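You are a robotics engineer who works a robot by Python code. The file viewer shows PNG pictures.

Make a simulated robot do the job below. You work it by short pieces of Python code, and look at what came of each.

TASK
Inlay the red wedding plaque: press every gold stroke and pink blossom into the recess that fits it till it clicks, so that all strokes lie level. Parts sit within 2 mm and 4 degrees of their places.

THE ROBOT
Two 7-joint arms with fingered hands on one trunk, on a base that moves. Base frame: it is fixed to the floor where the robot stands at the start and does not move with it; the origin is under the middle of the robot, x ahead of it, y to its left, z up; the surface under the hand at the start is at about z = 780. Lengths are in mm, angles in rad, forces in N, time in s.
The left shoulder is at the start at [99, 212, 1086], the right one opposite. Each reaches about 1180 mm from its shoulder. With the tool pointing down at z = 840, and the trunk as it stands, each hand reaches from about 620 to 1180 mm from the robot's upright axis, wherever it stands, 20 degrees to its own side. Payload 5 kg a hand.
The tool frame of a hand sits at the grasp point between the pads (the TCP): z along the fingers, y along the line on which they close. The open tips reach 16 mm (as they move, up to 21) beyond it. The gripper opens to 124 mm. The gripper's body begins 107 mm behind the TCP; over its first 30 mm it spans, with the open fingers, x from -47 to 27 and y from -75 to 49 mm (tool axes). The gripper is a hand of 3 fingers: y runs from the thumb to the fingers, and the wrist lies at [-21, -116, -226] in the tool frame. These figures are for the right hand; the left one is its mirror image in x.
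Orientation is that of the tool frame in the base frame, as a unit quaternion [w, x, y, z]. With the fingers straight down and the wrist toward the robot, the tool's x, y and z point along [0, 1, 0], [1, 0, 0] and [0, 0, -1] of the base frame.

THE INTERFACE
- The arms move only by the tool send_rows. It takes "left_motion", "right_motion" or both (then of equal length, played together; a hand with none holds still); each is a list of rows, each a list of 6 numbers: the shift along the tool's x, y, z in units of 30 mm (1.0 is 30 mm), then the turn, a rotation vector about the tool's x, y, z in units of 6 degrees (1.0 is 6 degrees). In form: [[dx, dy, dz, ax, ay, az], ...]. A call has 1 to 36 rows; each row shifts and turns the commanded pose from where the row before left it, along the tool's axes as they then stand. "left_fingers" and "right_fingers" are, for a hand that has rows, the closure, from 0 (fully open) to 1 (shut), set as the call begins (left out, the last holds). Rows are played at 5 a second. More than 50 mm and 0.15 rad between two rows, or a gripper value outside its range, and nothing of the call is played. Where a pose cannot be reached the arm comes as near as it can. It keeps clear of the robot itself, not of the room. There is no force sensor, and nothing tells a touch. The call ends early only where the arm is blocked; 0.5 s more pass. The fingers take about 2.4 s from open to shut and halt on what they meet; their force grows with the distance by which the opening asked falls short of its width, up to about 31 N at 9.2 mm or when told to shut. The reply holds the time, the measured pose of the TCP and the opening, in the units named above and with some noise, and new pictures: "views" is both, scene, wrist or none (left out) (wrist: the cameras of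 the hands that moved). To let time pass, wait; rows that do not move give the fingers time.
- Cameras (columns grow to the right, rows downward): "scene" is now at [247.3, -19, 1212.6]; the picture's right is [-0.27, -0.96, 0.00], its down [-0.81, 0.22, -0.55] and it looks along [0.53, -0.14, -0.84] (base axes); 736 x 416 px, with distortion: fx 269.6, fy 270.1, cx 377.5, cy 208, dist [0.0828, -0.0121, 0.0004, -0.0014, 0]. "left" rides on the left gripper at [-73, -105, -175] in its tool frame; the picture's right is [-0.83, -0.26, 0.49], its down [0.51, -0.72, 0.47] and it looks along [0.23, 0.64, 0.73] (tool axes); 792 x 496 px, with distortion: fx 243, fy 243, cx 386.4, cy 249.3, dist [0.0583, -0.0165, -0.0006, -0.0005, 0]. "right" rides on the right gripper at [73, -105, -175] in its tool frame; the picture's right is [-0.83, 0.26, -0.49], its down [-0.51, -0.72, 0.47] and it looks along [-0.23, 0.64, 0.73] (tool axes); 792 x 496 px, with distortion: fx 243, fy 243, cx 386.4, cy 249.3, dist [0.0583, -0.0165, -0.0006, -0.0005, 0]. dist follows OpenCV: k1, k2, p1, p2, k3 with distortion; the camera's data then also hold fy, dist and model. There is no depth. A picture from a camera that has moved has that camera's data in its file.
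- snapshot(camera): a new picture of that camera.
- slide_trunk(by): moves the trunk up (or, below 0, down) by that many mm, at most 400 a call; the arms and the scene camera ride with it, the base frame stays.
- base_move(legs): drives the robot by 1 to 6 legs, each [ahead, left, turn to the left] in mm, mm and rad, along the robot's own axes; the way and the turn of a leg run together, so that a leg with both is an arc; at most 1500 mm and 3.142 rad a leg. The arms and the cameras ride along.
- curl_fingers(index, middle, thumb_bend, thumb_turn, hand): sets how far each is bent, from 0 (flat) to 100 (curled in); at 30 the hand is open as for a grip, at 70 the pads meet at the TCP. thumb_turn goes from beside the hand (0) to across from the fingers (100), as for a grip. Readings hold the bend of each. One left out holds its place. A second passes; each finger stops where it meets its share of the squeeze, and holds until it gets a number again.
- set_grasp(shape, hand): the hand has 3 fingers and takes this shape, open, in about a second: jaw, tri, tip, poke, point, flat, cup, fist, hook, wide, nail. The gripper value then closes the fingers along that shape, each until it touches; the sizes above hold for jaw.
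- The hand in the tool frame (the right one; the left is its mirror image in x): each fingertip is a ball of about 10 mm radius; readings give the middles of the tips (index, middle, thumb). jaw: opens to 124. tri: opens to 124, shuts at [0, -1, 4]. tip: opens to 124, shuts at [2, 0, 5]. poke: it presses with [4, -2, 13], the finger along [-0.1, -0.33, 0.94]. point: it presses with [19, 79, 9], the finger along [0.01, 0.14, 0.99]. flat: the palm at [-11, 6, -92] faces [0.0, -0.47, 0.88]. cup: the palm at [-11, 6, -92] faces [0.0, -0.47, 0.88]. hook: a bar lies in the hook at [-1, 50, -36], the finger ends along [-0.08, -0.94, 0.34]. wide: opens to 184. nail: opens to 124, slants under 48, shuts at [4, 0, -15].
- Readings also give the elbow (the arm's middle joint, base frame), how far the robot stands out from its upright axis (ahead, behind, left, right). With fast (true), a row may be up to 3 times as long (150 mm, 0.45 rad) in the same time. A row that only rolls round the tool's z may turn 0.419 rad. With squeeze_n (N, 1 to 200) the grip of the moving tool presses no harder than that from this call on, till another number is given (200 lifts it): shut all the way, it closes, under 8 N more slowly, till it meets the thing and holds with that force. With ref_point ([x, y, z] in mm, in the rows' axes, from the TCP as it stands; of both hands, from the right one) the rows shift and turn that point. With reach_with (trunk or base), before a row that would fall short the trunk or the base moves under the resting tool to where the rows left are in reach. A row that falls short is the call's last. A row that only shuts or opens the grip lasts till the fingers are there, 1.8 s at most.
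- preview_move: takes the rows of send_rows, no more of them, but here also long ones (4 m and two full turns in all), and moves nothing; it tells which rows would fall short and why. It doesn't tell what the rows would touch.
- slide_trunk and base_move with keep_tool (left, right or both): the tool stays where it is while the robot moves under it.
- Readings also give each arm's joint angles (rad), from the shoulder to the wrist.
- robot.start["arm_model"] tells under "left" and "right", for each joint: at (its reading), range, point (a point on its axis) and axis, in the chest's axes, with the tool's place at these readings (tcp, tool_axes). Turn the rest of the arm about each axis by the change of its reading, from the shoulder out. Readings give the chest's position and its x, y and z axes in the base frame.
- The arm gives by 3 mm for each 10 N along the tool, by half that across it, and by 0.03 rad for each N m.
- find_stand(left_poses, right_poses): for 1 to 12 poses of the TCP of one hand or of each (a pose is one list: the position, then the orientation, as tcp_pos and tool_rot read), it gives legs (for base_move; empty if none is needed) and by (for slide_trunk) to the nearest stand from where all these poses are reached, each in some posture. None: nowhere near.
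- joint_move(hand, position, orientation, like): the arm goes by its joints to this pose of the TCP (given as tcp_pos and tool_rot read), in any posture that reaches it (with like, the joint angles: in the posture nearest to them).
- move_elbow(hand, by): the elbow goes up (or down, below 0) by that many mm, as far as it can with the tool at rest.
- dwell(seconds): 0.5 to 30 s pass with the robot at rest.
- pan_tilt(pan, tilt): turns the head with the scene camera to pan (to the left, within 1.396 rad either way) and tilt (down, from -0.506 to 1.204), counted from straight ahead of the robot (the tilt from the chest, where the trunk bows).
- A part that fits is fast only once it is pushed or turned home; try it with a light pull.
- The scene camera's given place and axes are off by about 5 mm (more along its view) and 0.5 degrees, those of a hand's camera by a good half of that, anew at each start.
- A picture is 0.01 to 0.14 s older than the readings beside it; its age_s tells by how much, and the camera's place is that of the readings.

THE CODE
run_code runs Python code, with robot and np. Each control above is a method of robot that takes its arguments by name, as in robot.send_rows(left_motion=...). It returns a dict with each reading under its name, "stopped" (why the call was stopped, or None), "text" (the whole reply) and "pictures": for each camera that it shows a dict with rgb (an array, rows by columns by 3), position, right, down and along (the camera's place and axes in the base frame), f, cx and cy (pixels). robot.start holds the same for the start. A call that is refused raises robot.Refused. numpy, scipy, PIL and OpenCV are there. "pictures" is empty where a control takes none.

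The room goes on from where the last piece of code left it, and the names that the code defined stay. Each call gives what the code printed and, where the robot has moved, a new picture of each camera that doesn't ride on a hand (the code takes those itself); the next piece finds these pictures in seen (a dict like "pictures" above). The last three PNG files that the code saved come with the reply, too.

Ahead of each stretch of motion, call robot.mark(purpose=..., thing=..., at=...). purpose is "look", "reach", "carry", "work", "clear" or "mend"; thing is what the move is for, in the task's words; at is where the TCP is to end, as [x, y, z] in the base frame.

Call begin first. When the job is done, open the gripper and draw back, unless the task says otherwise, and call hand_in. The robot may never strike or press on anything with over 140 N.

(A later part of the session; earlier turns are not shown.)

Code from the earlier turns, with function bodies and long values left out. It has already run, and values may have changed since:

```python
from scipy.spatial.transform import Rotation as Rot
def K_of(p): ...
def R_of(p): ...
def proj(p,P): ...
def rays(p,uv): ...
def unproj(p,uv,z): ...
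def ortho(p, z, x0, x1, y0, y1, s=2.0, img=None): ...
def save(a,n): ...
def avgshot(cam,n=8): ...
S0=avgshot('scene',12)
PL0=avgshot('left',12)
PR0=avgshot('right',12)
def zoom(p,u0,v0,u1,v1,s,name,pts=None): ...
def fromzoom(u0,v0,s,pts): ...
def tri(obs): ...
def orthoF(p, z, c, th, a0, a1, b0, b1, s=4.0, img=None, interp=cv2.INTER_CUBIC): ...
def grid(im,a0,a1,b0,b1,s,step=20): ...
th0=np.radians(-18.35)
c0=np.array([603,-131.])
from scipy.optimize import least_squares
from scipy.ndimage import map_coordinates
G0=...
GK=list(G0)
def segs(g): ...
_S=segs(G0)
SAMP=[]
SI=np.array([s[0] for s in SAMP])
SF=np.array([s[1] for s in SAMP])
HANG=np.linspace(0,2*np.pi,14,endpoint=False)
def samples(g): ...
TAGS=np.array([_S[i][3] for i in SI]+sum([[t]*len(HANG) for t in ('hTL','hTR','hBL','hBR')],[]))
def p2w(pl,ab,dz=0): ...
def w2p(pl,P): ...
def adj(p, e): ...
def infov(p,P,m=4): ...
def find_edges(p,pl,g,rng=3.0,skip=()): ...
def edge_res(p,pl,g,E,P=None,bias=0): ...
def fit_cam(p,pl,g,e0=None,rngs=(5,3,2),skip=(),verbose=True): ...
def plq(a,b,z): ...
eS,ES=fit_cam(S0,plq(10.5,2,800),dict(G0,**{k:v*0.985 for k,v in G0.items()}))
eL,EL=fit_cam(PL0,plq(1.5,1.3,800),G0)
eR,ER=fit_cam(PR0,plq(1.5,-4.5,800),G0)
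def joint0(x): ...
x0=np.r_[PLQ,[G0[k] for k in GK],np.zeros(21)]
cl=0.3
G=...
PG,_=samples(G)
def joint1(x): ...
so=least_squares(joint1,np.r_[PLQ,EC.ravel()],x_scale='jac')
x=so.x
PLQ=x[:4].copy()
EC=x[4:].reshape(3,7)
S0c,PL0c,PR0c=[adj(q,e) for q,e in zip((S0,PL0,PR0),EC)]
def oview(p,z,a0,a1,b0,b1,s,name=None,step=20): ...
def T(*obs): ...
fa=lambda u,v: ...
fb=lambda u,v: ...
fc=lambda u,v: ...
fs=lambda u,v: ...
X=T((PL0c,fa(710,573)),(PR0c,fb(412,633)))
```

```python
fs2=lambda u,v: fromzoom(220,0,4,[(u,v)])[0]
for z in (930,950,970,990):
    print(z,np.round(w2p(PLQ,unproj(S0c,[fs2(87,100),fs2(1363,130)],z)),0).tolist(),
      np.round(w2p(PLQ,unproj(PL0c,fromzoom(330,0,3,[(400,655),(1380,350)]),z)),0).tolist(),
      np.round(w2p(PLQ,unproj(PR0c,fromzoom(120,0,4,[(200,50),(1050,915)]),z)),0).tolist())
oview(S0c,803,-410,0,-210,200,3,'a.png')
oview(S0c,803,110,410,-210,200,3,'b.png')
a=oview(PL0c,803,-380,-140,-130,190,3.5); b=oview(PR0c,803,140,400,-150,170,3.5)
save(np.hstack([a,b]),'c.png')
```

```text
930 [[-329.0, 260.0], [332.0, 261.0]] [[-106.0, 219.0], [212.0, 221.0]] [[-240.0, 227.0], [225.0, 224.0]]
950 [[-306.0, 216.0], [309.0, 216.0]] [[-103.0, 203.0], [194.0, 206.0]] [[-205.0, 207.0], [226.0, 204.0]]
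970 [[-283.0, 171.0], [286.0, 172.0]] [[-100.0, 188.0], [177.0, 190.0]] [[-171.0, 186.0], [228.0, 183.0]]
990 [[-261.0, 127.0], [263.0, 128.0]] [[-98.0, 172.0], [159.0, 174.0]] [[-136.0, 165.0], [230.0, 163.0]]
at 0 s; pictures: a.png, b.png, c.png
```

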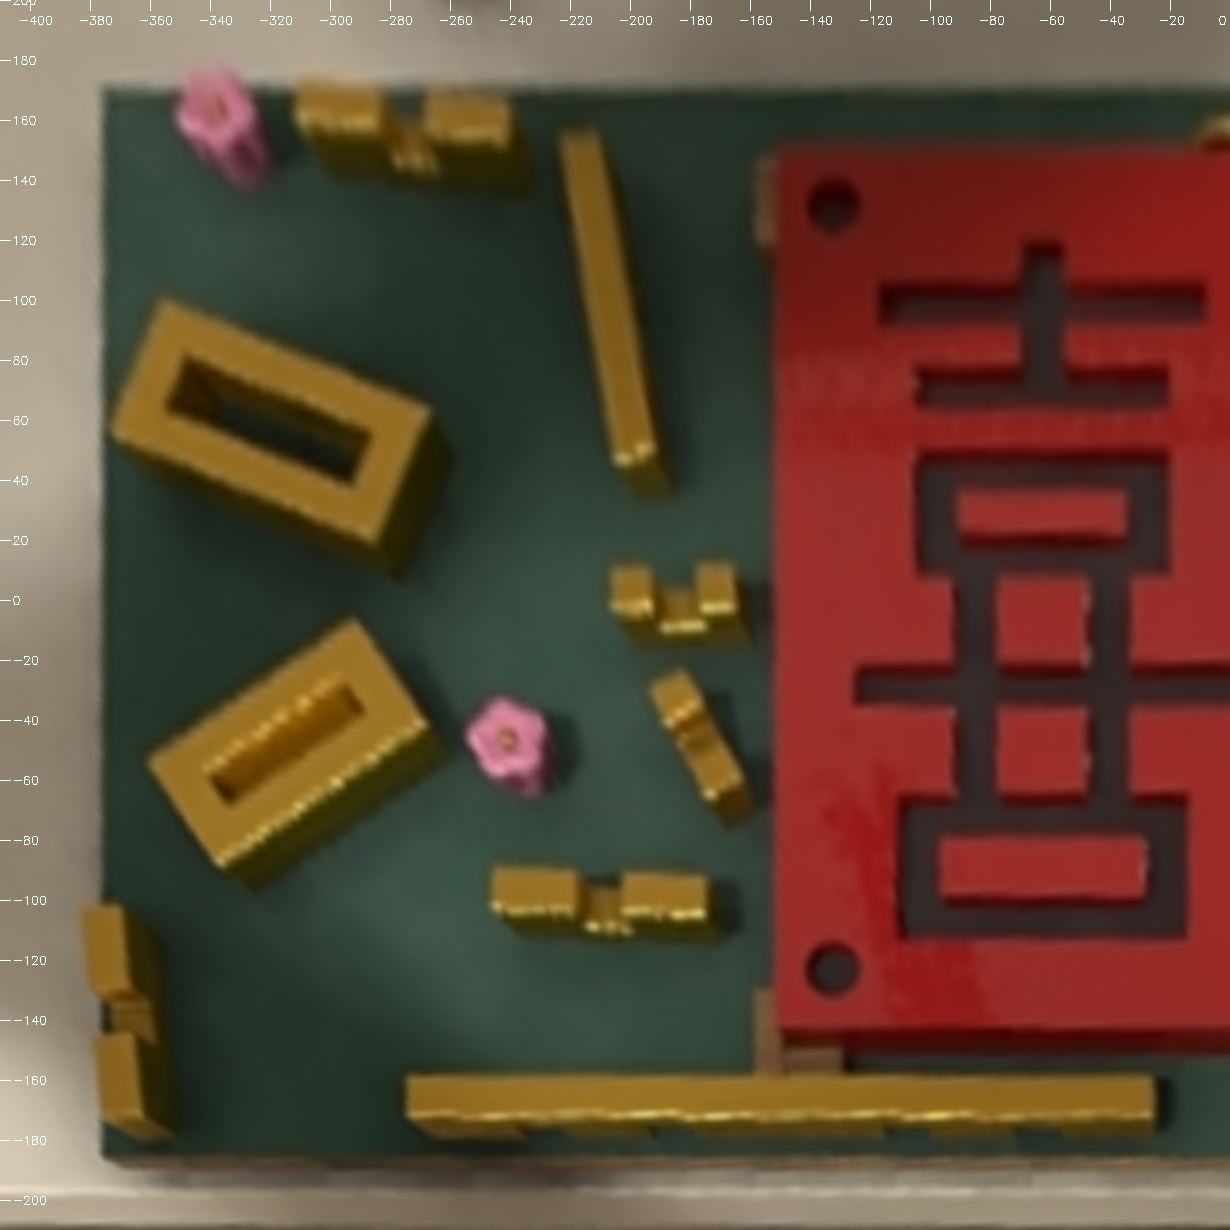

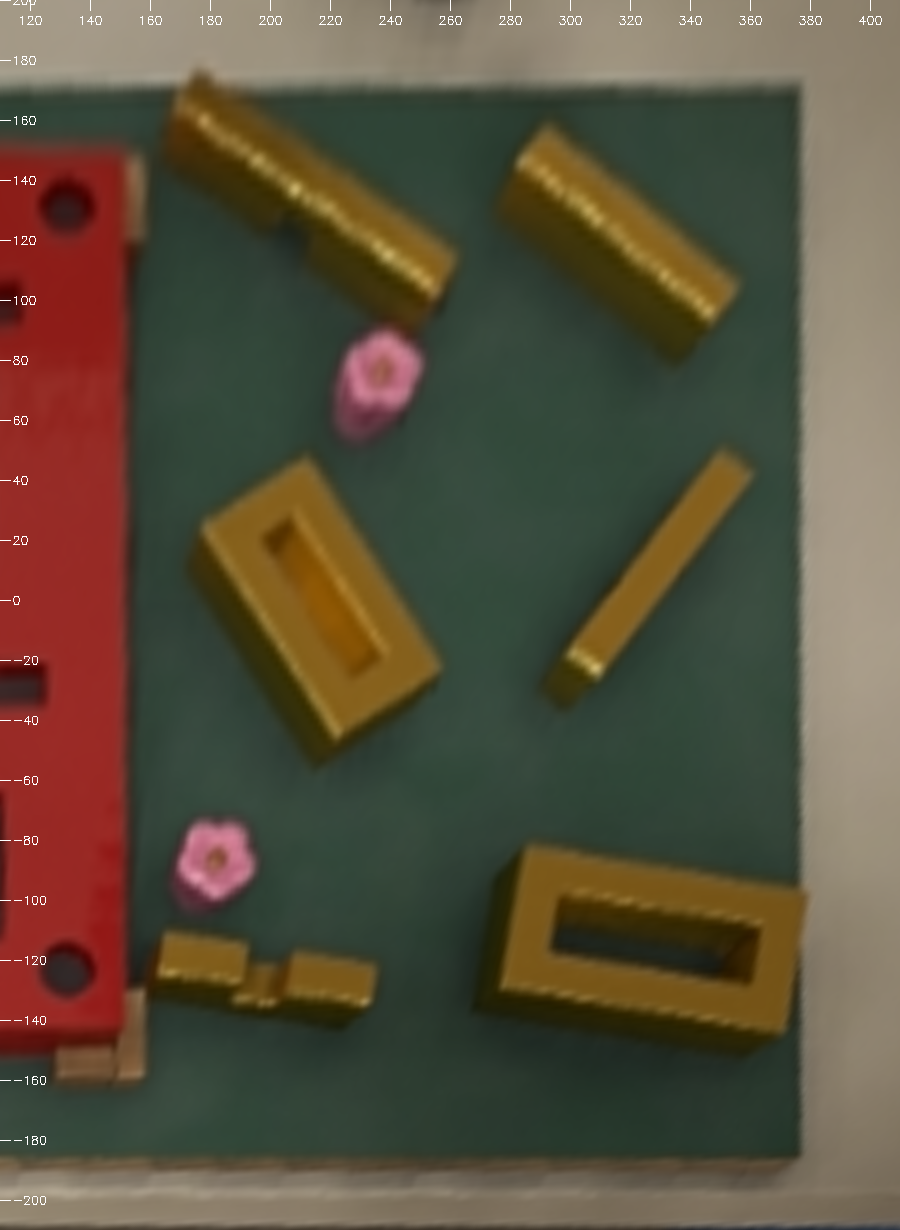

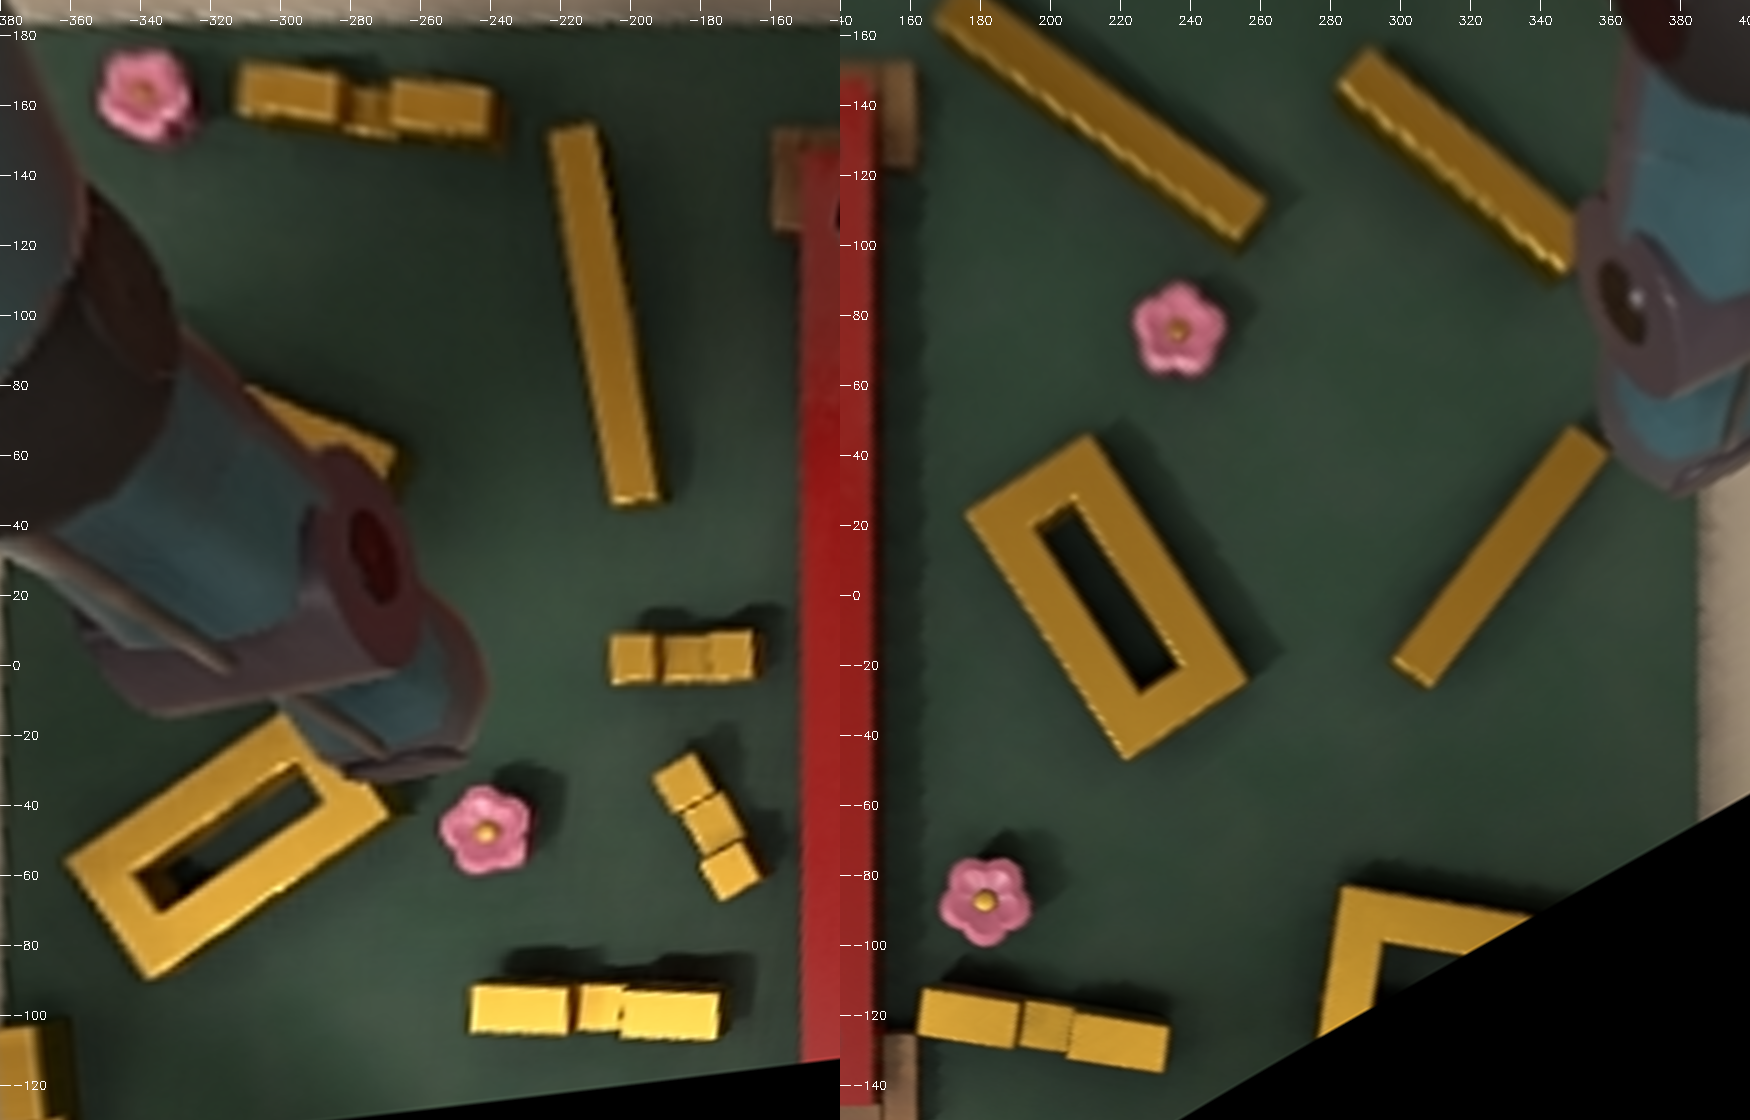

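```python
AM=robot.start['arm_model']
def fk(h,q,full=False):
    m=AM[h]; R=np.eye(3); t=np.zeros(3); pts=[]; axs=[]
    for i in range(7):
        a=np.array(m['axis'][i]); a=a/np.linalg.norm(a); p_=np.array(m['point'][i])
        pts.append(R@p_+t); axs.append(R@a)
        Ri=Rot.from_rotvec(a*(q[i]-m['at'][i])).as_matrix()
        t=R@(p_-Ri@p_)+t; R=R@Ri
    P=R@np.array(m['tcp'])+t; Rt=R@np.array(m['tool_axes']).T
    return (P,Rt,np.array(pts),np.array(axs)) if full else (P,Rt)
def ik(h,P,Rt,q0,it=80):
    rg=np.array(AM[h]['range']); q=np.array(q0,float); mid=rg.mean(1); half=(rg[:,1]-rg[:,0])/2
    for k in range(it):
        p_,R,pts,axs=fk(h,q,True)
        e=np.r_[(P-p_)/300,Rot.from_matrix(Rt@R.T).as_rotvec()]
        J=np.vstack([np.cross(axs,p_-pts).T/300,axs.T])
        Ji=J.T@np.linalg.inv(J@J.T+1e-3*np.eye(6))
        g=-((q-mid)/half)**5*0.15*(k<it-15)
        dq=Ji@e+(np.eye(7)-Ji@J)@g
        dq*=min(1,0.3/max(abs(dq).max(),1e-9)); q=np.clip(q+dq,rg[:,0],rg[:,1])
    p_,R,pts,axs=fk(h,q,True)
    err=np.linalg.norm(P-p_)+300*np.linalg.norm(Rot.from_matrix(Rt@R.T).as_rotvec())
    return q,err,np.min(np.minimum(q-rg[:,0],rg[:,1]-q)),pts
def Rdown(yaw):
    y=np.array([np.cos(yaw),np.sin(yaw),0]); z=np.array([0,0,-1.]); return np.c_[np.cross(y,z),y,z]
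Rc=np.array(robot.start['chest axes']).T; Pc=np.array(robot.start['chest position'])
print(Pc+Rc@fk('left',robot.start['left_joint angles'])[0])
tasksL=[(-184,-34,-62),(-199,2,2),(-290,162,-5),(-225,-99,-2),(-373,-150,-85),(-206,100,-80),(-320,60,-24),(-315,-48,35),(-315,-48,-55),(-170,-165,0),(-338,162,0),(-62,108,-90),(62,108,-90),(-84,-45,-90),(40,-45,-90),(-80,94,0),(-62,25,0),(-62,-92,0),(-20,-32,0),(-131,126,0),(-131,-126,0)]
tasksR=[(215,138,-37),(320,126,49),(329,11,-38),(216,0,33),(216,0,-57),(215,-127,-9),(327,-113,-9),(181,-87,0),(237,76,0),(80,94,0),(62,66,90),(-62,66,90),(62,25,0),(62,25,90),(84,-45,90),(62,-92,0),(131,126,0),(131,-126,0)]
for D in (700,780,860):
    print('D',D)
    for h,ts in (('left',tasksL),('right',tasksR)):
        out=[]
        for a,b,psi in ts:
            P=np.array([D+b,-a,805.]); q0=robot.start[h+'_joint angles']
            q,err,mg,pts=ik(h,Rc.T@(P-Pc),Rc.T@Rdown(np.radians(psi)),q0)
            el=Pc+Rc@pts[3]
            out.append(f"({a},{b},{psi}):{'X' if err>3 else ''}{mg:.2f}/z{el[2]:.0f}")
        print(h,' '.join(out))
```

```text
[ 703.50426148    7.83248555 1070.66949548]
D 700
left (-184,-34,-62):0.47/z951 (-199,2,2):0.33/z986 (-290,162,-5):0.80/z964 (-225,-99,-2):0.09/z992 (-373,-150,-85):0.47/z1039 (-206,100,-80):0.68/z949 (-320,60,-24):0.61/z972 (-315,-48,35):0.24/z1025 (-315,-48,-55):0.49/z988 (-170,-165,0):X0.00/z999 (-338,162,0):0.80/z968 (-62,108,-90):0.67/z947 (62,108,-90):0.72/z946 (-84,-45,-90):0.57/z939 (40,-45,-90):0.62/z931 (-80,94,0):0.58/z985 (-62,25,0):0.43/z999 (-62,-92,0):0.15/z1021 (-20,-32,0):0.33/z1020 (-131,126,0):0.63/z976 (-131,-126,0):0.03/z1005
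right (215,138,-37):0.11/z1185 (320,126,49):0.42/z1153 (329,11,-38):0.39/z1218 (216,0,33):0.42/z1216 (216,0,-57):0.13/z1216 (215,-127,-9):0.01/z1215 (327,-113,-9):0.09/z1197 (181,-87,0):0.11/z1213 (237,76,0):0.32/z1206 (80,94,0):0.07/z1176 (62,66,90):0.12/z1126 (-62,66,90):X0.00/z1099 (62,25,0):0.09/z1182 (62,25,90):0.16/z1138 (84,-45,90):0.27/z1157 (62,-92,0):0.12/z1192 (131,126,0):0.12/z1181 (131,-126,0):0.03/z1207
D 780
left (-184,-34,-62):0.69/z945 (-199,2,2):0.54/z978 (-290,162,-5):0.83/z960 (-225,-99,-2):0.29/z983 (-373,-150,-85):0.66/z985 (-206,100,-80):0.63/z959 (-320,60,-24):0.84/z960 (-315,-48,35):0.39/z1020 (-315,-48,-55):0.70/z963 (-170,-165,0):0.12/z994 (-338,162,0):0.82/z963 (-62,108,-90):0.61/z962 (62,108,-90):0.67/z964 (-84,-45,-90):0.71/z942 (40,-45,-90):0.75/z937 (-80,94,0):0.64/z975 (-62,25,0):0.57/z986 (-62,-92,0):0.34/z1006 (-20,-32,0):0.51/z1003 (-131,126,0):0.69/z968 (-131,-126,0):0.22/z996
right (215,138,-37):0.02/z1163 (320,126,49):0.29/z1127 (329,11,-38):0.31/z1208 (216,0,33):0.33/z1202 (216,0,-57):0.08/z1199 (215,-127,-9):0.21/z1214 (327,-113,-9):0.28/z1213 (181,-87,0):0.31/z1209 (237,76,0):0.23/z1192 (80,94,0):0.00/z1160 (62,66,90):0.00/z1102 (-62,66,90):X0.00/z1078 (62,25,0):0.04/z1170 (62,25,90):0.06/z1114 (84,-45,90):0.19/z1136 (62,-92,0):0.10/z1187 (131,126,0):0.04/z1162 (131,-126,0):0.22/z1204
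D 860
left (-184,-34,-62):0.80/z944 (-199,2,2):0.68/z970 (-290,162,-5):0.87/z965 (-225,-99,-2):0.49/z975 (-373,-150,-85):0.59/z971 (-206,100,-80):0.56/z982 (-320,60,-24):0.89/z956 (-315,-48,35):0.44/z1012 (-315,-48,-55):0.81/z953 (-170,-165,0):0.32/z986 (-338,162,0):0.87/z968 (-62,108,-90):0.54/z997 (62,108,-90):0.45/z1010 (-84,-45,-90):0.66/z950 (40,-45,-90):0.71/z946 (-80,94,0):0.70/z968 (-62,25,0):0.64/z975 (-62,-92,0):0.55/z992 (-20,-32,0):0.57/z987 (-131,126,0):0.75/z966 (-131,-126,0):0.42/z987
right (215,138,-37):X0.00/z1111 (320,126,49):0.11/z1092 (329,11,-38):0.21/z1191 (216,0,33):0.24/z1179 (216,0,-57):0.01/z1177 (215,-127,-9):0.31/z1207 (327,-113,-9):0.45/z1214 (181,-87,0):0.25/z1199 (237,76,0):0.13/z1170 (80,94,0):X0.00/z1112 (62,66,90):X0.00/z1073 (-62,66,90):X0.00/z1069 (62,25,0):X0.00/z1139 (62,25,90):X0.00/z1084 (84,-45,90):0.08/z1113 (62,-92,0):0.06/z1176 (131,126,0):X0.00/z1118 (131,-126,0):0.20/z1196
at 0 s; pictures: none, as the robot has not moved
```

```python
qL=robot.start['left_joint angles']; qR=robot.start['right_joint angles']
print(fk('right',qL)[0],fk('left',qL)[0])
for D in (740,780,820):
    out=[]
    for a,b,psi in tasksR:
        P=np.array([D+b,-a,805.])
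        q,err,mg,pts=ik('right',Rc.T@(P-Pc),Rc.T@Rdown(np.radians(psi)),qL)
        el=Pc+Rc@pts[3]
        out.append(f"({a},{b},{psi}):{'X' if err>3 else ''}{mg:.2f}/z{el[2]:.0f}")
    print(D,' '.join(out))
def quat(R):
    x,y,z,w=Rot.from_matrix(R).as_quat(); return [float(w),float(x),float(y),float(z)]
def Rq(q): return Rot.from_quat([q[1],q[2],q[3],q[0]]).as_matrix()
def poseL(a,b,psi,z=805):
    P=p2w(PLQ,[(a,b)])[0]; return [float(P[0]),float(P[1]),float(z)]+quat(Rdown(PLQ[3]+np.radians(psi)))
print(w2p(PLQ,[0,0,0]))
r=robot.find_stand(left_poses=[poseL(*tasksL[i]) for i in (0,2,3,4,5,9,10,12,14,17,20)],right_poses=[poseL(*tasksR[i]) for i in (0,1,2,5,6,9,11,14,16,17)])
print(r['text'])
# swivel scan for the right arm at its present pose and at a typical place pose
def swivel(h,P,Rt,q0,steps=60,d=0.06):
    res=[]
    for sg in (1,-1):
        q=np.array(q0,float); prev=None
        for k in range(steps):
            p_,R,pts,axs=fk(h,q,True)
            J=np.vstack([np.cross(axs,p_-pts).T/300,axs.T]); n=np.linalg.svd(J)[2][-1]
            n=n*(sg*np.sign(n[2]) if prev is None else np.sign(n@prev)); prev=n; q=q+n*d
            for _ in range(3):
                p_,R,pts,axs=fk(h,q,True); e=np.r_[(P-p_)/300,Rot.from_matrix(Rt@R.T).as_rotvec()]
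                J=np.vstack([np.cross(axs,p_-pts).T/300,axs.T]); q=q+np.linalg.pinv(J)@e
            rg=np.array(AM[h]['range'])
            res.append((sg*(k+1),q.copy(),np.min(np.minimum(q-rg[:,0],rg[:,1]-q)),Pc+Rc@pts[3]))
    return sorted(res,key=lambda t:t[0])
P,Rt=fk('right',qR)
for k,q,m,el in swivel('right',P,Rt,qR,70)[::7]: print(k,np.round(q,2),round(m,2),np.round(el))
```

```text
[517.63461195  -7.41738694 343.17782544] [517.57311046   7.43248555 343.24700354]
740 (215,138,-37):0.41/z1022 (320,126,49):0.81/z952 (329,11,-38):0.39/z1021 (216,0,33):0.53/z958 (216,0,-57):0.20/z1093 (215,-127,-9):0.11/z1002 (327,-113,-9):0.18/z1014 (181,-87,0):0.21/z989 (237,76,0):0.64/z971 (80,94,0):0.61/z980 (62,66,90):0.67/z947 (-62,66,90):0.72/z945 (62,25,0):0.54/z992 (62,25,90):0.70/z943 (84,-45,90):0.69/z940 (62,-92,0):0.24/z1013 (131,126,0):0.66/z972 (131,-126,0):0.13/z1000
780 (215,138,-37):0.44/z1013 (320,126,49):0.79/z953 (329,11,-38):0.42/z1017 (216,0,33):0.64/z954 (216,0,-57):0.22/z1086 (215,-127,-9):0.21/z999 (327,-113,-9):0.28/z1003 (181,-87,0):0.31/z985 (237,76,0):0.72/z968 (80,94,0):0.64/z974 (62,66,90):0.64/z953 (-62,66,90):0.70/z953 (62,25,0):0.57/z986 (62,25,90):0.67/z947 (84,-45,90):0.71/z942 (62,-92,0):0.34/z1006 (131,126,0):0.69/z968 (131,-126,0):0.22/z996
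820 (215,138,-37):0.47/z1004 (320,126,49):0.77/z958 (329,11,-38):0.44/z1012 (216,0,33):0.76/z951 (216,0,-57):0.25/z1078 (215,-127,-9):0.31/z996 (327,-113,-9):0.38/z995 (181,-87,0):0.41/z982 (237,76,0):0.74/z965 (80,94,0):0.67/z970 (62,66,90):0.61/z962 (-62,66,90):0.67/z963 (62,25,0):0.61/z980 (62,25,90):0.64/z953 (84,-45,90):0.68/z945 (62,-92,0):0.44/z999 (131,126,0):0.72/z966 (131,-126,0):0.32/z991
[[  61.05623202 -610.41474246]]
legs: [[0.0, 0.0, -0.262]]
by: 200.0
-70 [ 0.48  3.16 -0.64  2.27  4.34 -0.49 -1.63] -1.48 [ 198. -224. 1556.]
-63 [ 0.58  3.02 -0.55  2.27  4.08 -0.33 -1.41] -1.22 [ 156. -287. 1557.]
-56 [ 0.63  2.94 -0.5   2.27  3.78 -0.25 -1.15] -0.92 [ 133. -326. 1552.]
-49 [ 0.66  2.87 -0.47  2.27  3.48 -0.22 -0.87] -0.62 [ 118. -353. 1545.]
-42 [ 0.69  2.82 -0.45  2.27  3.18 -0.21 -0.58] -0.32 [ 107. -376. 1538.]
-35 [ 0.71  2.77 -0.43  2.27  2.88 -0.21 -0.3 ] -0.21 [  97. -397. 1529.]
-28 [ 0.74  2.71 -0.4   2.27  2.58 -0.24 -0.01] -0.15 [  86. -422. 1518.]
-21 [ 0.78  2.63 -0.37  2.27  2.28 -0.31  0.26] -0.06 [  73. -457. 1499.]
-14 [ 0.84  2.49 -0.32  2.27  2.   -0.44  0.49] 0.07 [  56. -510. 1460.]
-7 [ 0.92  2.28 -0.25  2.27  1.79 -0.66  0.64] 0.24 [  45. -580. 1389.]
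1 [ 1.04  1.99 -0.19  2.27  1.63 -0.98  0.69] 0.24 [  56. -651. 1275.]
8 [ 1.21  1.75 -0.21  2.27  1.52 -1.24  0.7 ] 0.24 [  87. -684. 1170.]
15 [ 1.51  1.64 -0.44  2.27  1.48 -1.36  0.69] 0.24 [ 106. -690. 1123.]
22 [ 1.81  1.61 -0.73  2.27  1.47 -1.4   0.68] 0.24 [ 112. -690. 1111.]
29 [ 2.11  1.6  -1.02  2.27  1.46 -1.41  0.68] 0.24 [ 115. -690. 1104.]
36 [ 2.41  1.6  -1.32  2.27  1.46 -1.42  0.68] 0.24 [ 118. -691. 1100.]
43 [ 2.71  1.6  -1.61  2.27  1.46 -1.43  0.68] 0.24 [ 119. -691. 1097.]
50 [ 3.01  1.6  -1.91  2.27  1.45 -1.44  0.68] -0.04 [ 121. -691. 1093.]
57 [ 3.31  1.61 -2.2   2.27  1.45 -1.45  0.68] -0.34 [ 124. -690. 1088.]
64 [ 3.61  1.62 -2.49  2.27  1.44 -1.47  0.68] -0.64 [ 127. -690. 1081.]
at 0 s; pictures: scene
```

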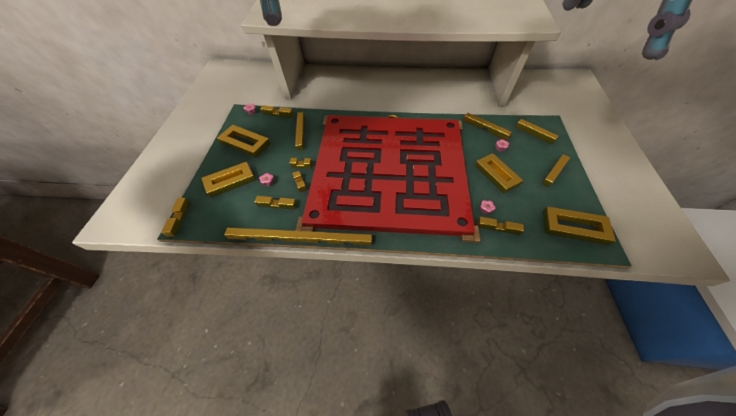

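```python
def evalstand(D,a0,Pc_,bow):
    Rc_=Rot.from_rotvec([0,bow,0]).as_matrix(); o=[]
    for h,ts in (('left',tasksL),('right',tasksR)):
        ms=[];ez=[]
        for a,b,psi in ts:
            if psi in(35,-57): continue
            P=np.array([D+b,-(a-a0),805.])
            q,err,mg,pts=ik(h,Rc_.T@(P-Pc_),Rc_.T@Rdown(np.radians(psi)),qL,60)
            ms.append(mg if err<3 else -1); ez.append((Pc_+Rc_@pts[3])[2])
        o.append((h,np.round(sorted(ms)[:4],2).tolist(),round(np.mean(ms),2),round(min(ez))))
    print(D,a0,Pc_,bow,o)
evalstand(610,61,np.array([30,0,1299.]),0.19)
evalstand(610,61,np.array([83,0,1299.]),0.4)
evalstand(700,0,np.array([30,0,1299.]),0.19)
evalstand(700,0,np.array([60,0,1199.]),0.42)
evalstand(800,0,Pc,0.631)
evalstand(840,0,Pc,0.631)
print(robot.find_stand(left_poses=[poseL(*tasksL[9])])['text'])
```

```text
610 61 [  30.    0. 1299.] 0.19 [('left', [0.08, 0.14, 0.22, 0.22], np.float64(0.58), 1060), ('right', [0.15, 0.17, 0.19, 0.23], np.float64(0.53), 1036)]
610 61 [  83.    0. 1299.] 0.4 [('left', [-1.0, 0.04, 0.12, 0.12], np.float64(0.43), 1040), ('right', [0.05, 0.07, 0.09, 0.13], np.float64(0.43), 1007)]
700 0 [  30.    0. 1299.] 0.19 [('left', [0.24, 0.33, 0.39, 0.44], np.float64(0.73), 1059), ('right', [0.32, 0.33, 0.38, 0.41], np.float64(0.68), 1059)]
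700 0 [  60.    0. 1199.] 0.42 [('left', [0.05, 0.15, 0.21, 0.26], np.float64(0.58), 989), ('right', [0.13, 0.15, 0.2, 0.23], np.float64(0.53), 999)]
800 0 [8.3100e+01 4.0000e-01 1.0989e+03] 0.631 [('left', [0.17, 0.27, 0.34, 0.39], np.float64(0.6), 934), ('right', [0.26, 0.27, 0.33, 0.36], np.float64(0.54), 938)]
840 0 [8.3100e+01 4.0000e-01 1.0989e+03] 0.631 [('left', [0.27, 0.37, 0.44, 0.49], np.float64(0.63), 940), ('right', [0.36, 0.37, 0.43, 0.43], np.float64(0.58), 943)]
legs: [[-75.0, 0.0, 0.0]]
by: 0.0
at 0 s; pictures: scene
```

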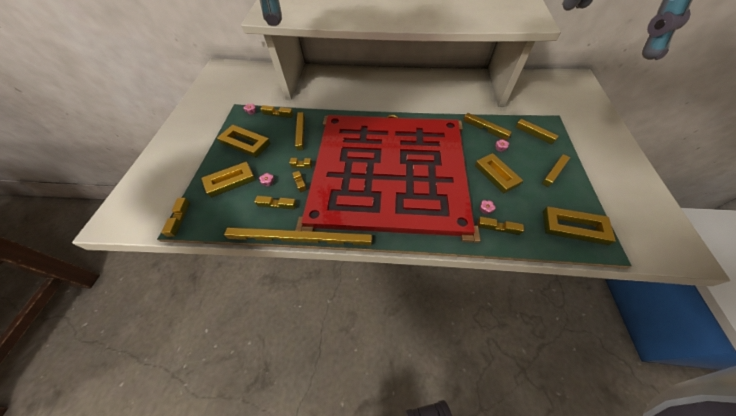

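```python
tgt=p2w(PLQ,[(0,-820)])[0][:2]; thb=PLQ[3]
V=np.array([[np.sin(thb)/thb,-(1-np.cos(thb))/thb],[(1-np.cos(thb))/thb,np.sin(thb)/thb]])
leg=np.linalg.solve(V,tgt); print(tgt,leg)
robot.mark(purpose='reach',thing='red wedding plaque',at=[float(v) for v in p2w(PLQ,[(-7,-117)],263)[0]])
r=robot.base_move(legs=[[float(leg[0]),float(leg[1]),float(thb)]])
print(r['text'])
robot.mark(purpose='look',thing='red wedding plaque',at=r['left_tcp_pos'])
r=robot.pan_tilt(pan=0.0,tilt=0.70)
print(r['text']); ST=r
```

```text
[-179.53774197  124.17746517] [-197.95678872   94.23310342]
clock: 2.3
left_tcp_pos: [490.0, -93.1, 1071.0]
left_tool_rot: [0.0, 0.812, 0.584, 0.0]
left_width: 123.7
left_shape: jaw
left_bend: [30.0, 30.0, 30.0, 97.0]
left_fingertips: [[-9.2, 70.2, 3.3], [16.4, 71.7, 5.7], [0.0, -71.6, 1.7]]
left_joint angles: [2.07, 0.449, -0.929, 1.988, 0.983, -2.011, 1.175]
left_elbow: [454.0, 326.8, 1049.6]
right_tcp_pos: [220.2, -454.5, 1036.1]
right_tool_rot: [0.001, 0.813, 0.583, 0.0]
right_width: 123.8
right_shape: jaw
right_bend: [30.0, 30.0, 30.0, 97.0]
right_fingertips: [[9.6, 70.5, 3.9], [-16.2, 71.7, 5.4], [-0.2, -72.1, 1.6]]
right_joint angles: [1.025, 2.028, -0.195, 2.272, 1.644, -0.937, 0.691]
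right_elbow: [-335.1, -503.6, 1286.3]
trunk travel left (down, up): [-275.0, 289.0]
robot x, y, heading: [-180.3, 123.9, -0.324]
stands out: [800.0, 297.0, 482.0, 740.0]
chest position: [-100.7, 99.5, 1096.5]
chest axes: [[0.7651, -0.2568, -0.5905], [0.3183, 0.948, 0.0001], [0.5598, -0.1881, 0.807]]
head pan, tilt: [-0.269, 0.993]
clock: 3.5
left_tcp_pos: [489.1, -91.9, 1070.7]
left_tool_rot: [0.0, 0.812, 0.584, 0.001]
left_width: 123.7
left_shape: jaw
left_bend: [30.0, 30.0, 30.0, 97.0]
left_fingertips: [[-9.2, 70.2, 3.3], [16.4, 71.7, 5.7], [0.0, -71.6, 1.7]]
left_joint angles: [2.07, 0.449, -0.929, 1.988, 0.983, -2.011, 1.175]
left_elbow: [457.7, 325.4, 1050.0]
right_tcp_pos: [218.6, -454.1, 1035.9]
right_tool_rot: [0.001, 0.813, 0.583, 0.0]
right_width: 123.8
right_shape: jaw
right_bend: [30.0, 30.0, 30.0, 97.0]
right_fingertips: [[9.6, 70.5, 3.9], [-16.2, 71.7, 5.4], [-0.2, -72.1, 1.6]]
right_joint angles: [1.025, 2.028, -0.195, 2.272, 1.644, -0.937, 0.691]
right_elbow: [-335.1, -503.6, 1286.3]
trunk travel left (down, up): [-275.0, 289.0]
robot x, y, heading: [-180.4, 124.0, -0.324]
stands out: [799.0, 297.0, 483.0, 740.0]
chest position: [-101.9, 98.4, 1098.2]
chest axes: [[0.7654, -0.257, -0.59], [0.3184, 0.948, 0.0], [0.5593, -0.1878, 0.8074]]
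head pan, tilt: [0.002, 0.7]
at 4 s; pictures: scene
```

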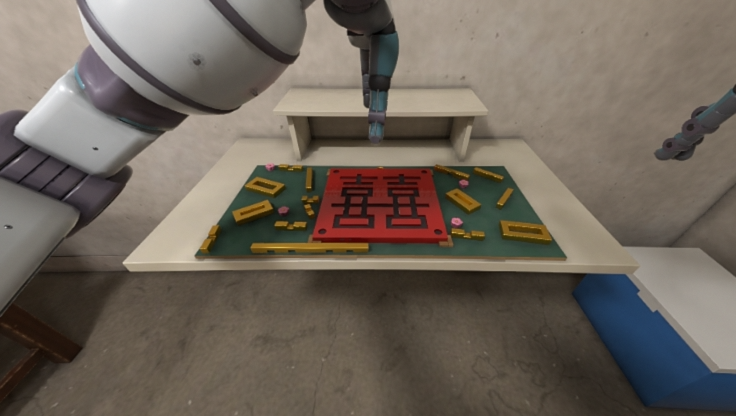

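```python
S1=avgshot('scene',6); PL1=avgshot('left',6); PR1=avgshot('right',6)
for q in (S1,PL1,PR1): print(q['position'],q['spread'],q['noise'])
for h,q,q0 in (('left',PL1,PL0),('right',PR1,PR0)):
    for st,qq in ((ST,q),(robot.start,q0)):
        Rt=Rq(st[h+'_tool_rot']); print(h,np.round(Rt.T@(qq['position']-np.array(st[h+'_tcp_pos'])),2),np.round(R_of(qq)@Rt,4).tolist())
save(PL1['rgb'],'a.png'); save(PR1['rgb'],'b.png')
eS1,ES1=fit_cam(S1,PLQ,G,EC[0],(4,2,2)); eL1,EL1=fit_cam(PL1,PLQ,G,EC[1]); eR1,ER1=fit_cam(PR1,PLQ,G,EC[2],(4,3,2))
zoom(S1,190,150,580,270,4,'c.png')
```

```text
[  71.7   40.9 1236.2] [0. 0. 0.] 0.7059413230508496
[ 365.9 -126.7 1246.1] [5.68434189e-14 0.00000000e+00 2.27373675e-13] 1.2538066417599678
[ 142.6 -352.5 1211.1] [0.00000000e+00 0.00000000e+00 2.27373675e-13] 1.0351661487094554
left [ -71.9  -105.52 -175.64] [[-0.8313, -0.261, 0.4908], [0.5052, -0.7229, 0.4713], [0.2318, 0.6398, 0.7328]]
left [ -72.85 -106.55 -173.85] [[-0.8288, -0.262, 0.4944], [0.5089, -0.7204, 0.4713], [0.2327, 0.6422, 0.7304]]
right [  71.64 -104.29 -175.45] [[-0.8308, 0.265, -0.4895], [-0.5075, -0.7219, 0.4704], [-0.2287, 0.6392, 0.7342]]
right [  73.35 -105.25 -174.45] [[-0.8298, 0.2629, -0.4923], [-0.5076, -0.7222, 0.4699], [-0.232, 0.6398, 0.7327]]
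n 1211 mad 0.067 e [-1.28  2.47 -7.99] [ 0.256 -0.378 -0.297] bias 0.1
n 1251 mad 0.071 e [ 3.99 -0.29  1.04] [-0.414  0.551  0.045] bias 0.08
n 1272 mad 0.059 e [ 0.95 -0.76  1.57] [0.025 0.093 0.118] bias 0.16
at 4 s; pictures: a.png, b.png, c.png
```

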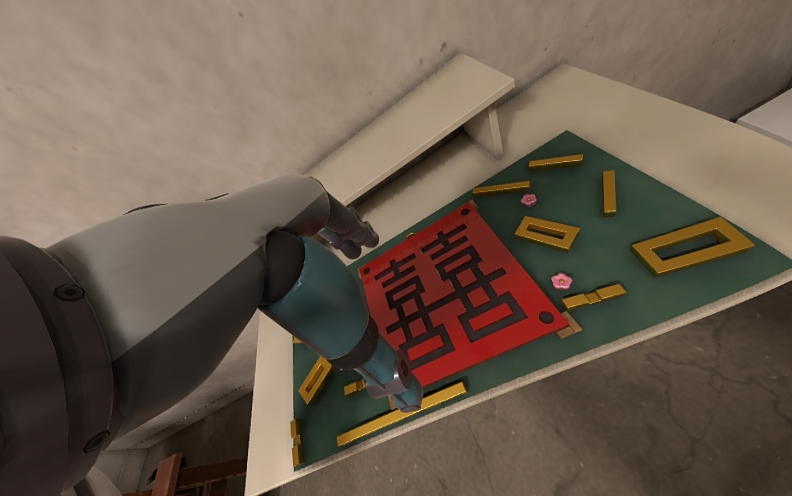

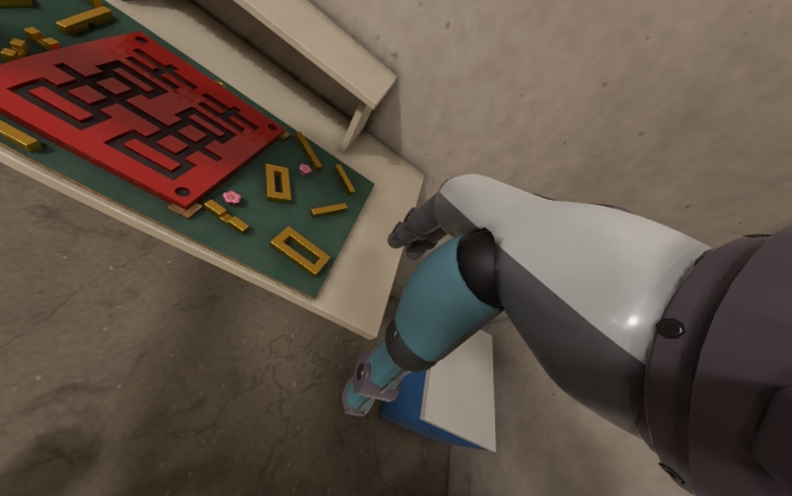

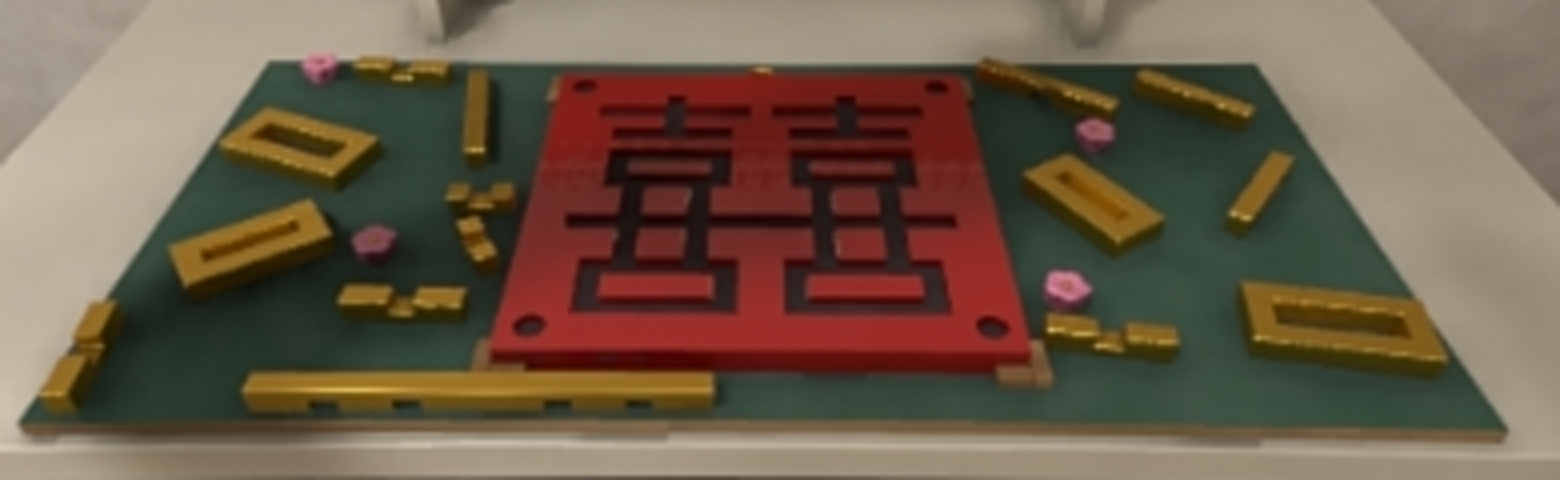

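```python
def rect_edges(u0,u1,v0,v1,sg=1):
    return [((u0,v1),(u1,v1),(0,sg)),((u0,v0),(u1,v0),(0,-sg)),((u0,v0),(u0,v1),(-sg,0)),((u1,v0),(u1,v1),(sg,0))]
DIM=dict(S=(84.,14.),T=(108.,14.),LONG=(248.,14.),V=(71.5,14.),SV=(41.5,14.),R1=(84.,42.),R2=(96.,48.))
NOTCH=14.6
def top_edges(kind,L=None,W=None):
    L=DIM[kind][0] if L is None else L; W=DIM[kind][1] if W is None else W
    if kind in('V','SV'): return rect_edges(-L/2,-NOTCH/2,-W/2,W/2)+rect_edges(NOTCH/2,L/2,-W/2,W/2)
    E=rect_edges(-L/2,L/2,-W/2,W/2)
    if kind in('R1','R2'): E+=rect_edges(-L/2+14,L/2-14,-W/2+14,W/2-14,-1)
    return E
def part_samples(kind,L=None,W=None,step=1.5):
    P=[];N=[]
    for (p0,p1,n),(q0,q1,_) in zip(top_edges(kind,L,W),top_edges(kind)):
        l=np.hypot(q1[0]-q0[0],q1[1]-q0[1]); m=2.5; k=max(2,int((l-2*m)/step)+1)
        for f in np.linspace(m/l,1-m/l,k):
            P.append(np.array(p0)+(np.array(p1)-np.array(p0))*f); N.append(n)
    return np.array(P,float),np.array(N,float)
def Rpart(phi,roll=0,pitch=0):
    # columns u,v,w in the base frame; phi from +a toward +b
    return Rot.from_rotvec([0,0,PLQ[3]-np.pi/2+phi]).as_matrix()@Rot.from_rotvec([roll,pitch,0]).as_matrix()
def part_T(x):
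    # x = a,b,phi,ztop(relative to the plaque's top),roll,pitch
    x=np.r_[x,np.zeros(6-len(x))]
    return p2w(PLQ,[x[:2]],x[3])[0],Rpart(x[2],x[4],x[5])
def part_pts(x,P):
    c,R=part_T(x); return c+P[:,:1]*R[:,0]+P[:,1:2]*R[:,1]
def goldlike(a): 
    return (a[...,0]>65)&(a[...,1]>0.58*a[...,0])&(a[...,1]<1.0*a[...,0])&(a[...,2]<0.55*a[...,1])
def find_part_edges(p,x,kind,rng=2.5):
    P,N=part_samples(kind); Wp=part_pts(x,P); Tn=np.c_[-N[:,1],N[:,0]]
    uv=proj(p,Wp); t=proj(p,part_pts(x,P+Tn*.5))-uv; t/=np.linalg.norm(t,axis=1,keepdims=True)+1e-12
    n=np.c_[-t[:,1],t[:,0]]; n*=np.sign(np.sum(n*(proj(p,part_pts(x,P+N*.5))-uv),1))[:,None]
    ok=infov(p,Wp,rng+3); ts=np.arange(-rng-2.25,rng+2.26,0.25); im=p['rgb'].astype(np.float32)
    prof=np.zeros((len(P),len(ts),3))
    for o in (-0.6,0,0.6):
        q=uv[:,None,:]+n[:,None,:]*ts[None,:,None]+t[:,None,:]*o
        for ch in range(3): prof[...,ch]+=map_coordinates(im[...,ch],[q[...,1],q[...,0]],order=1,mode='nearest')/3
    f=prof@np.array([0.3,1.5,-0.5]); gr=np.zeros_like(f); gr[:,3:-3]=f[:,:-6]-f[:,6:]
    gr[:,:8]=0; gr[:,-8:]=0; j=np.argmax(gr,1); idx=[]; pts=[]; cls=[]
    for i in np.where(ok)[0]:
        k=j[i]
        if k<=8 or k>=len(ts)-9 or gr[i,k]<22: continue
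        a=prof[i,k-7]; b=prof[i,k+7]
        if not goldlike(a): continue
        side=b[2]<0.5*b[1] and b[1]>0.5*b[0]
        red=b[0]>1.8*b[1]; mat=b[1]>1.1*b[0] and b[1]>1.05*b[2]; floor=(b.max()<75 and b[0]>1.08*b[2]) or b.max()<30
        if not(side or red or mat or floor): continue
        ww=np.clip(gr[i,k-4:k+5]-0.5*gr[i,k],0,None); tt=(ww@ts[k-4:k+5])/ww.sum()
        idx.append(i); pts.append(uv[i]+n[i]*tt); cls.append(1 if side else 0)
    idx=np.array(idx,int)
    return idx,np.array(pts).reshape(-1,2),n[idx],np.array(cls,int)
def part_res(p,x,P,E,bias=(0,0)):
    idx,pts,n,cls=E
    if len(idx)==0: return np.zeros(0)
    return np.sum((proj(p,part_pts(x,P[idx]))-pts)*n,1)+np.array(bias)[cls]
PARTS=dict(V1=('V',-275.5,161,-5),T1=('T',-206.5,100,99.5),R2a=('R2',-320,60,-24),R1a=('R1',-315,-48,35),SV1=('SV',-185,2.5,2),SV2=('SV',-178,-46,-62),V2=('V',-210,-99,-2),V3=('V',-373,-138,95),LONG=('LONG',-150,-165,0),T2=('T',215,138,-37),S1=('S',320,126,-41),R1b=('R1',216,0,-57),S2=('S',329,11,52),V4=('V',198,-124,-9),R2b=('R2',327,-113,-9))
V0=[]
for q,e in ((S0,EC[0]),(PL0,EC[1]),(PR0,EC[2]),(S1,eS1),(PL1,eL1),(PR1,eR1)):
    e,_=fit_cam(q,PLQ,G,e,(2,2),verbose=False); V0.append(adj(q,e))
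POSE={}
for nm,(kind,a,b,ph) in PARTS.items():
    x=np.array([a,b,np.radians(ph),-4.3,*DIM[kind]])
    for rng in (2.5,1.5,1.5):
        Es=[find_part_edges(v,x[:4],kind,rng) for v in V0]
        def f(y):
            P,_=part_samples(kind,y[4],y[5]); return np.concatenate([part_res(v,y[:4],P,E)/0.25 for v,E in zip(V0,Es)])
        so=least_squares(f,x,loss='soft_l1',x_scale=[1,1,.02,1,1,1]); x=so.x
    POSE[nm]=x[:4].copy()
    print(nm,np.round([x[0],x[1],np.degrees(x[2]),x[3],x[4],x[5]],2),[len(E[0]) for E in Es],round(np.median(abs(so.fun))*.25,2))
```

```text
V1 [-275.88  160.89   -5.39   -3.9    71.92   14.48] [54, 92, 84, 32, 0, 0] 0.1
T1 [-206.75   99.08   99.71   -2.33  108.71   14.02] [152, 152, 150, 143, 0, 149] 0.08
R2a [-319.21   57.61  -22.33   -2.79   96.25   48.17] [282, 28, 153, 274, 14, 0] 0.11
R1a [-313.49  -49.1    34.38   -2.99   84.22   42.03] [240, 215, 0, 239, 232, 0] 0.15
SV1 [-184.59    2.      1.66   -2.52   40.83   14.38] [51, 52, 51, 50, 0, 38] 0.14
SV2 [-177.34  -46.28  -61.93   -2.55   40.97   13.66] [52, 52, 0, 52, 0, 0] 0.18
V2 [-209.51  -99.     -2.27   -2.75   70.7    13.81] [92, 90, 0, 92, 47, 0] 0.26
numpy/_core/fromnumeric.py:3860: RuntimeWarning: Mean of empty slice.
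  return _methods._mean(a, axis=axis, dtype=dtype,
numpy/_core/_methods.py:144: RuntimeWarning: invalid value encountered in scalar divide
  ret = ret.dtype.type(ret / rcount)
V3 [-398.52 -140.94   96.22   -3.61   70.87   66.58] [0, 0, 0, 0, 0, 0] nan
LONG [-149.62 -166.85   -0.     -2.65  247.65   14.56] [321, 0, 0, 327, 301, 49] 0.16
T2 [214.49 137.5  -35.78  -2.99 107.58  15.03] [126, 80, 152, 119, 148, 130] 0.12
S1 [318.24 123.3  -39.55  -2.66  84.05  15.38] [119, 0, 112, 114, 120, 120] 0.12
R1b [216.28  -0.78 -57.24  -2.76  84.09  42.09] [210, 0, 240, 197, 240, 240] 0.16
S2 [328.23  10.52  52.79  -2.59  84.91  13.85] [120, 0, 120, 119, 120, 120] 0.1
V4 [ 198.22 -124.2    -9.01   -2.49   70.85   13.57] [92, 0, 92, 84, 92, 92] 0.24
R2b [ 326.92 -114.24   -9.2    -2.79   96.04   47.93] [265, 0, 75, 251, 281, 288] 0.15
at 4 s; pictures: none, as the robot has not moved
```

```python
DIM['V']=(71.,14.); DIM['SV']=(41.,14.)
ZT=-2.7
def fit_part(views,kind,x0,free=(0,1,2),rngs=(2.5,1.5,1.5),prior=None,verbose=True):
    x=np.r_[x0,np.zeros(6-len(x0))].astype(float); P,_=part_samples(kind); free=list(free); bias=np.zeros(2)
    xi=x.copy()
    for rng in rngs:
        Es=[find_part_edges(v,x,kind,rng) for v in views]
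        def f(y):
            z=x.copy(); z[free]=y[:-2]
            pr=np.array([8,8,.2,8,.2,.2]) if prior is None else np.array(prior)
            return np.concatenate([part_res(v,z,P,E,y[-2:])/0.25 for v,E in zip(views,Es)]+[y[-2:]/0.03,(z-xi)/pr*2])
        so=least_squares(f,np.r_[x[free],bias],loss='soft_l1',x_scale='jac'); x[free]=so.x[:-2]; bias=so.x[-2:]
    if verbose: print(kind,np.round([x[0],x[1],np.degrees(x[2]),x[3],np.degrees(x[4]),np.degrees(x[5])],2),[len(E[0]) for E in Es],'mad',round(np.median(abs(so.fun))*.25,2),'bias',np.round(bias,2))
    return x,Es
for nm,(kind,a,b,ph) in PARTS.items():
    if nm=='V3': a,b=-372,-139
    POSE[nm],_=fit_part(V0,kind,[a,b,np.radians(ph),ZT])
# mat edge position versus height in each view (left, right, far edges)
def edgepos(v,z,kind):
    if kind=='right': im=orthoF(v,z,PLQ[:2],PLQ[3],370,410,-60,60,8); pr=im.mean(0)[:,0]; ax=370+(np.arange(len(pr))+.5)/8
    if kind=='far': im=orthoF(v,z,PLQ[:2],PLQ[3],40,140,170,210,8); pr=im.mean(1)[:,0]; ax=210-(np.arange(len(pr))+.5)/8
    g=abs(np.gradient(pr)); w=np.clip(g-.6*g.max(),0,None); return round(float(w@ax/w.sum()),1)
for z in (785,787,789): print(z,[edgepos(V0[i],z,'far') for i in (0,1,2,3,4,5)],[edgepos(V0[i],z,'right') for i in (0,3,4,5)])
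ims=[oview(V0[i],PLQ[2],-130,0,40,125,6) for i in (0,2,3,5)]
save(np.vstack([np.hstack(ims[:2]),np.hstack(ims[2:])]),'a.png')
zoom(V0[2],0,40,170,170,8,'b.png')
zoom(V0[4],500,170,770,330,6,'c.png')
```

```text
V [-275.    160.31   -5.35   -2.7     0.      0.  ] [51, 92, 84, 30, 0, 0] mad 0.12 bias [0.09 0.15]
T [-206.96   99.23   99.72   -2.7     0.      0.  ] [152, 152, 151, 143, 0, 149] mad 0.11 bias [ 0.07 -0.05]
R2 [-319.12   57.6   -22.38   -2.7     0.      0.  ] [282, 28, 153, 274, 14, 0] mad 0.09 bias [0.11 0.13]
R1 [-313.31  -49.2    34.34   -2.7     0.      0.  ] [240, 215, 0, 239, 232, 0] mad 0.11 bias [0.07 0.08]
SV [-184.71    2.06    1.65   -2.7     0.      0.  ] [51, 52, 51, 51, 0, 38] mad 0.15 bias [ 0.05 -0.02]
SV [-177.36  -46.23  -61.85   -2.7     0.      0.  ] [52, 52, 0, 52, 0, 0] mad 0.17 bias [-0.02  0.04]
V [-209.43  -99.02   -2.32   -2.7     0.      0.  ] [92, 90, 0, 92, 47, 0] mad 0.24 bias [ 0.06 -0.01]
V [-371.7  -138.75   96.22   -2.7     0.      0.  ] [51, 26, 0, 44, 41, 0] mad 0.19 bias [0.   0.05]
LONG [-149.67 -166.85    0.     -2.7     0.      0.  ] [321, 0, 0, 327, 300, 49] mad 0.14 bias [0.2  0.19]
T [214.48 137.54 -35.8   -2.7    0.     0.  ] [128, 80, 152, 120, 147, 130] mad 0.1 bias [0.12 0.33]
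S [318.36 123.41 -39.56  -2.7    0.     0.  ] [119, 0, 112, 114, 120, 120] mad 0.1 bias [0.18 0.29]
R1 [216.26  -0.8  -57.22  -2.7    0.     0.  ] [210, 0, 240, 197, 240, 240] mad 0.11 bias [0.11 0.15]
S [328.29  10.62  52.79  -2.7    0.     0.  ] [120, 0, 120, 119, 120, 120] mad 0.11 bias [-0.01  0.05]
V [ 198.22 -124.12   -9.04   -2.7     0.      0.  ] [92, 0, 92, 86, 92, 92] mad 0.18 bias [ 0.04 -0.05]
R2 [ 326.9  -114.32   -9.23   -2.7     0.      0.  ] [265, 0, 75, 251, 282, 288] mad 0.11 bias [0.11 0.08]
785 [194.5, 191.9, 192.0, 196.4, 192.9, 194.2] [393.3, 392.9, 392.4, 390.5]
787 [191.9, 191.0, 190.8, 193.1, 191.1, 191.6] [391.5, 391.2, 391.0, 390.3]
789 [189.3, 190.1, 189.6, 189.8, 189.3, 189.0] [389.7, 389.5, 389.6, 390.1]
at 4 s; pictures: a.png, b.png, c.png
```

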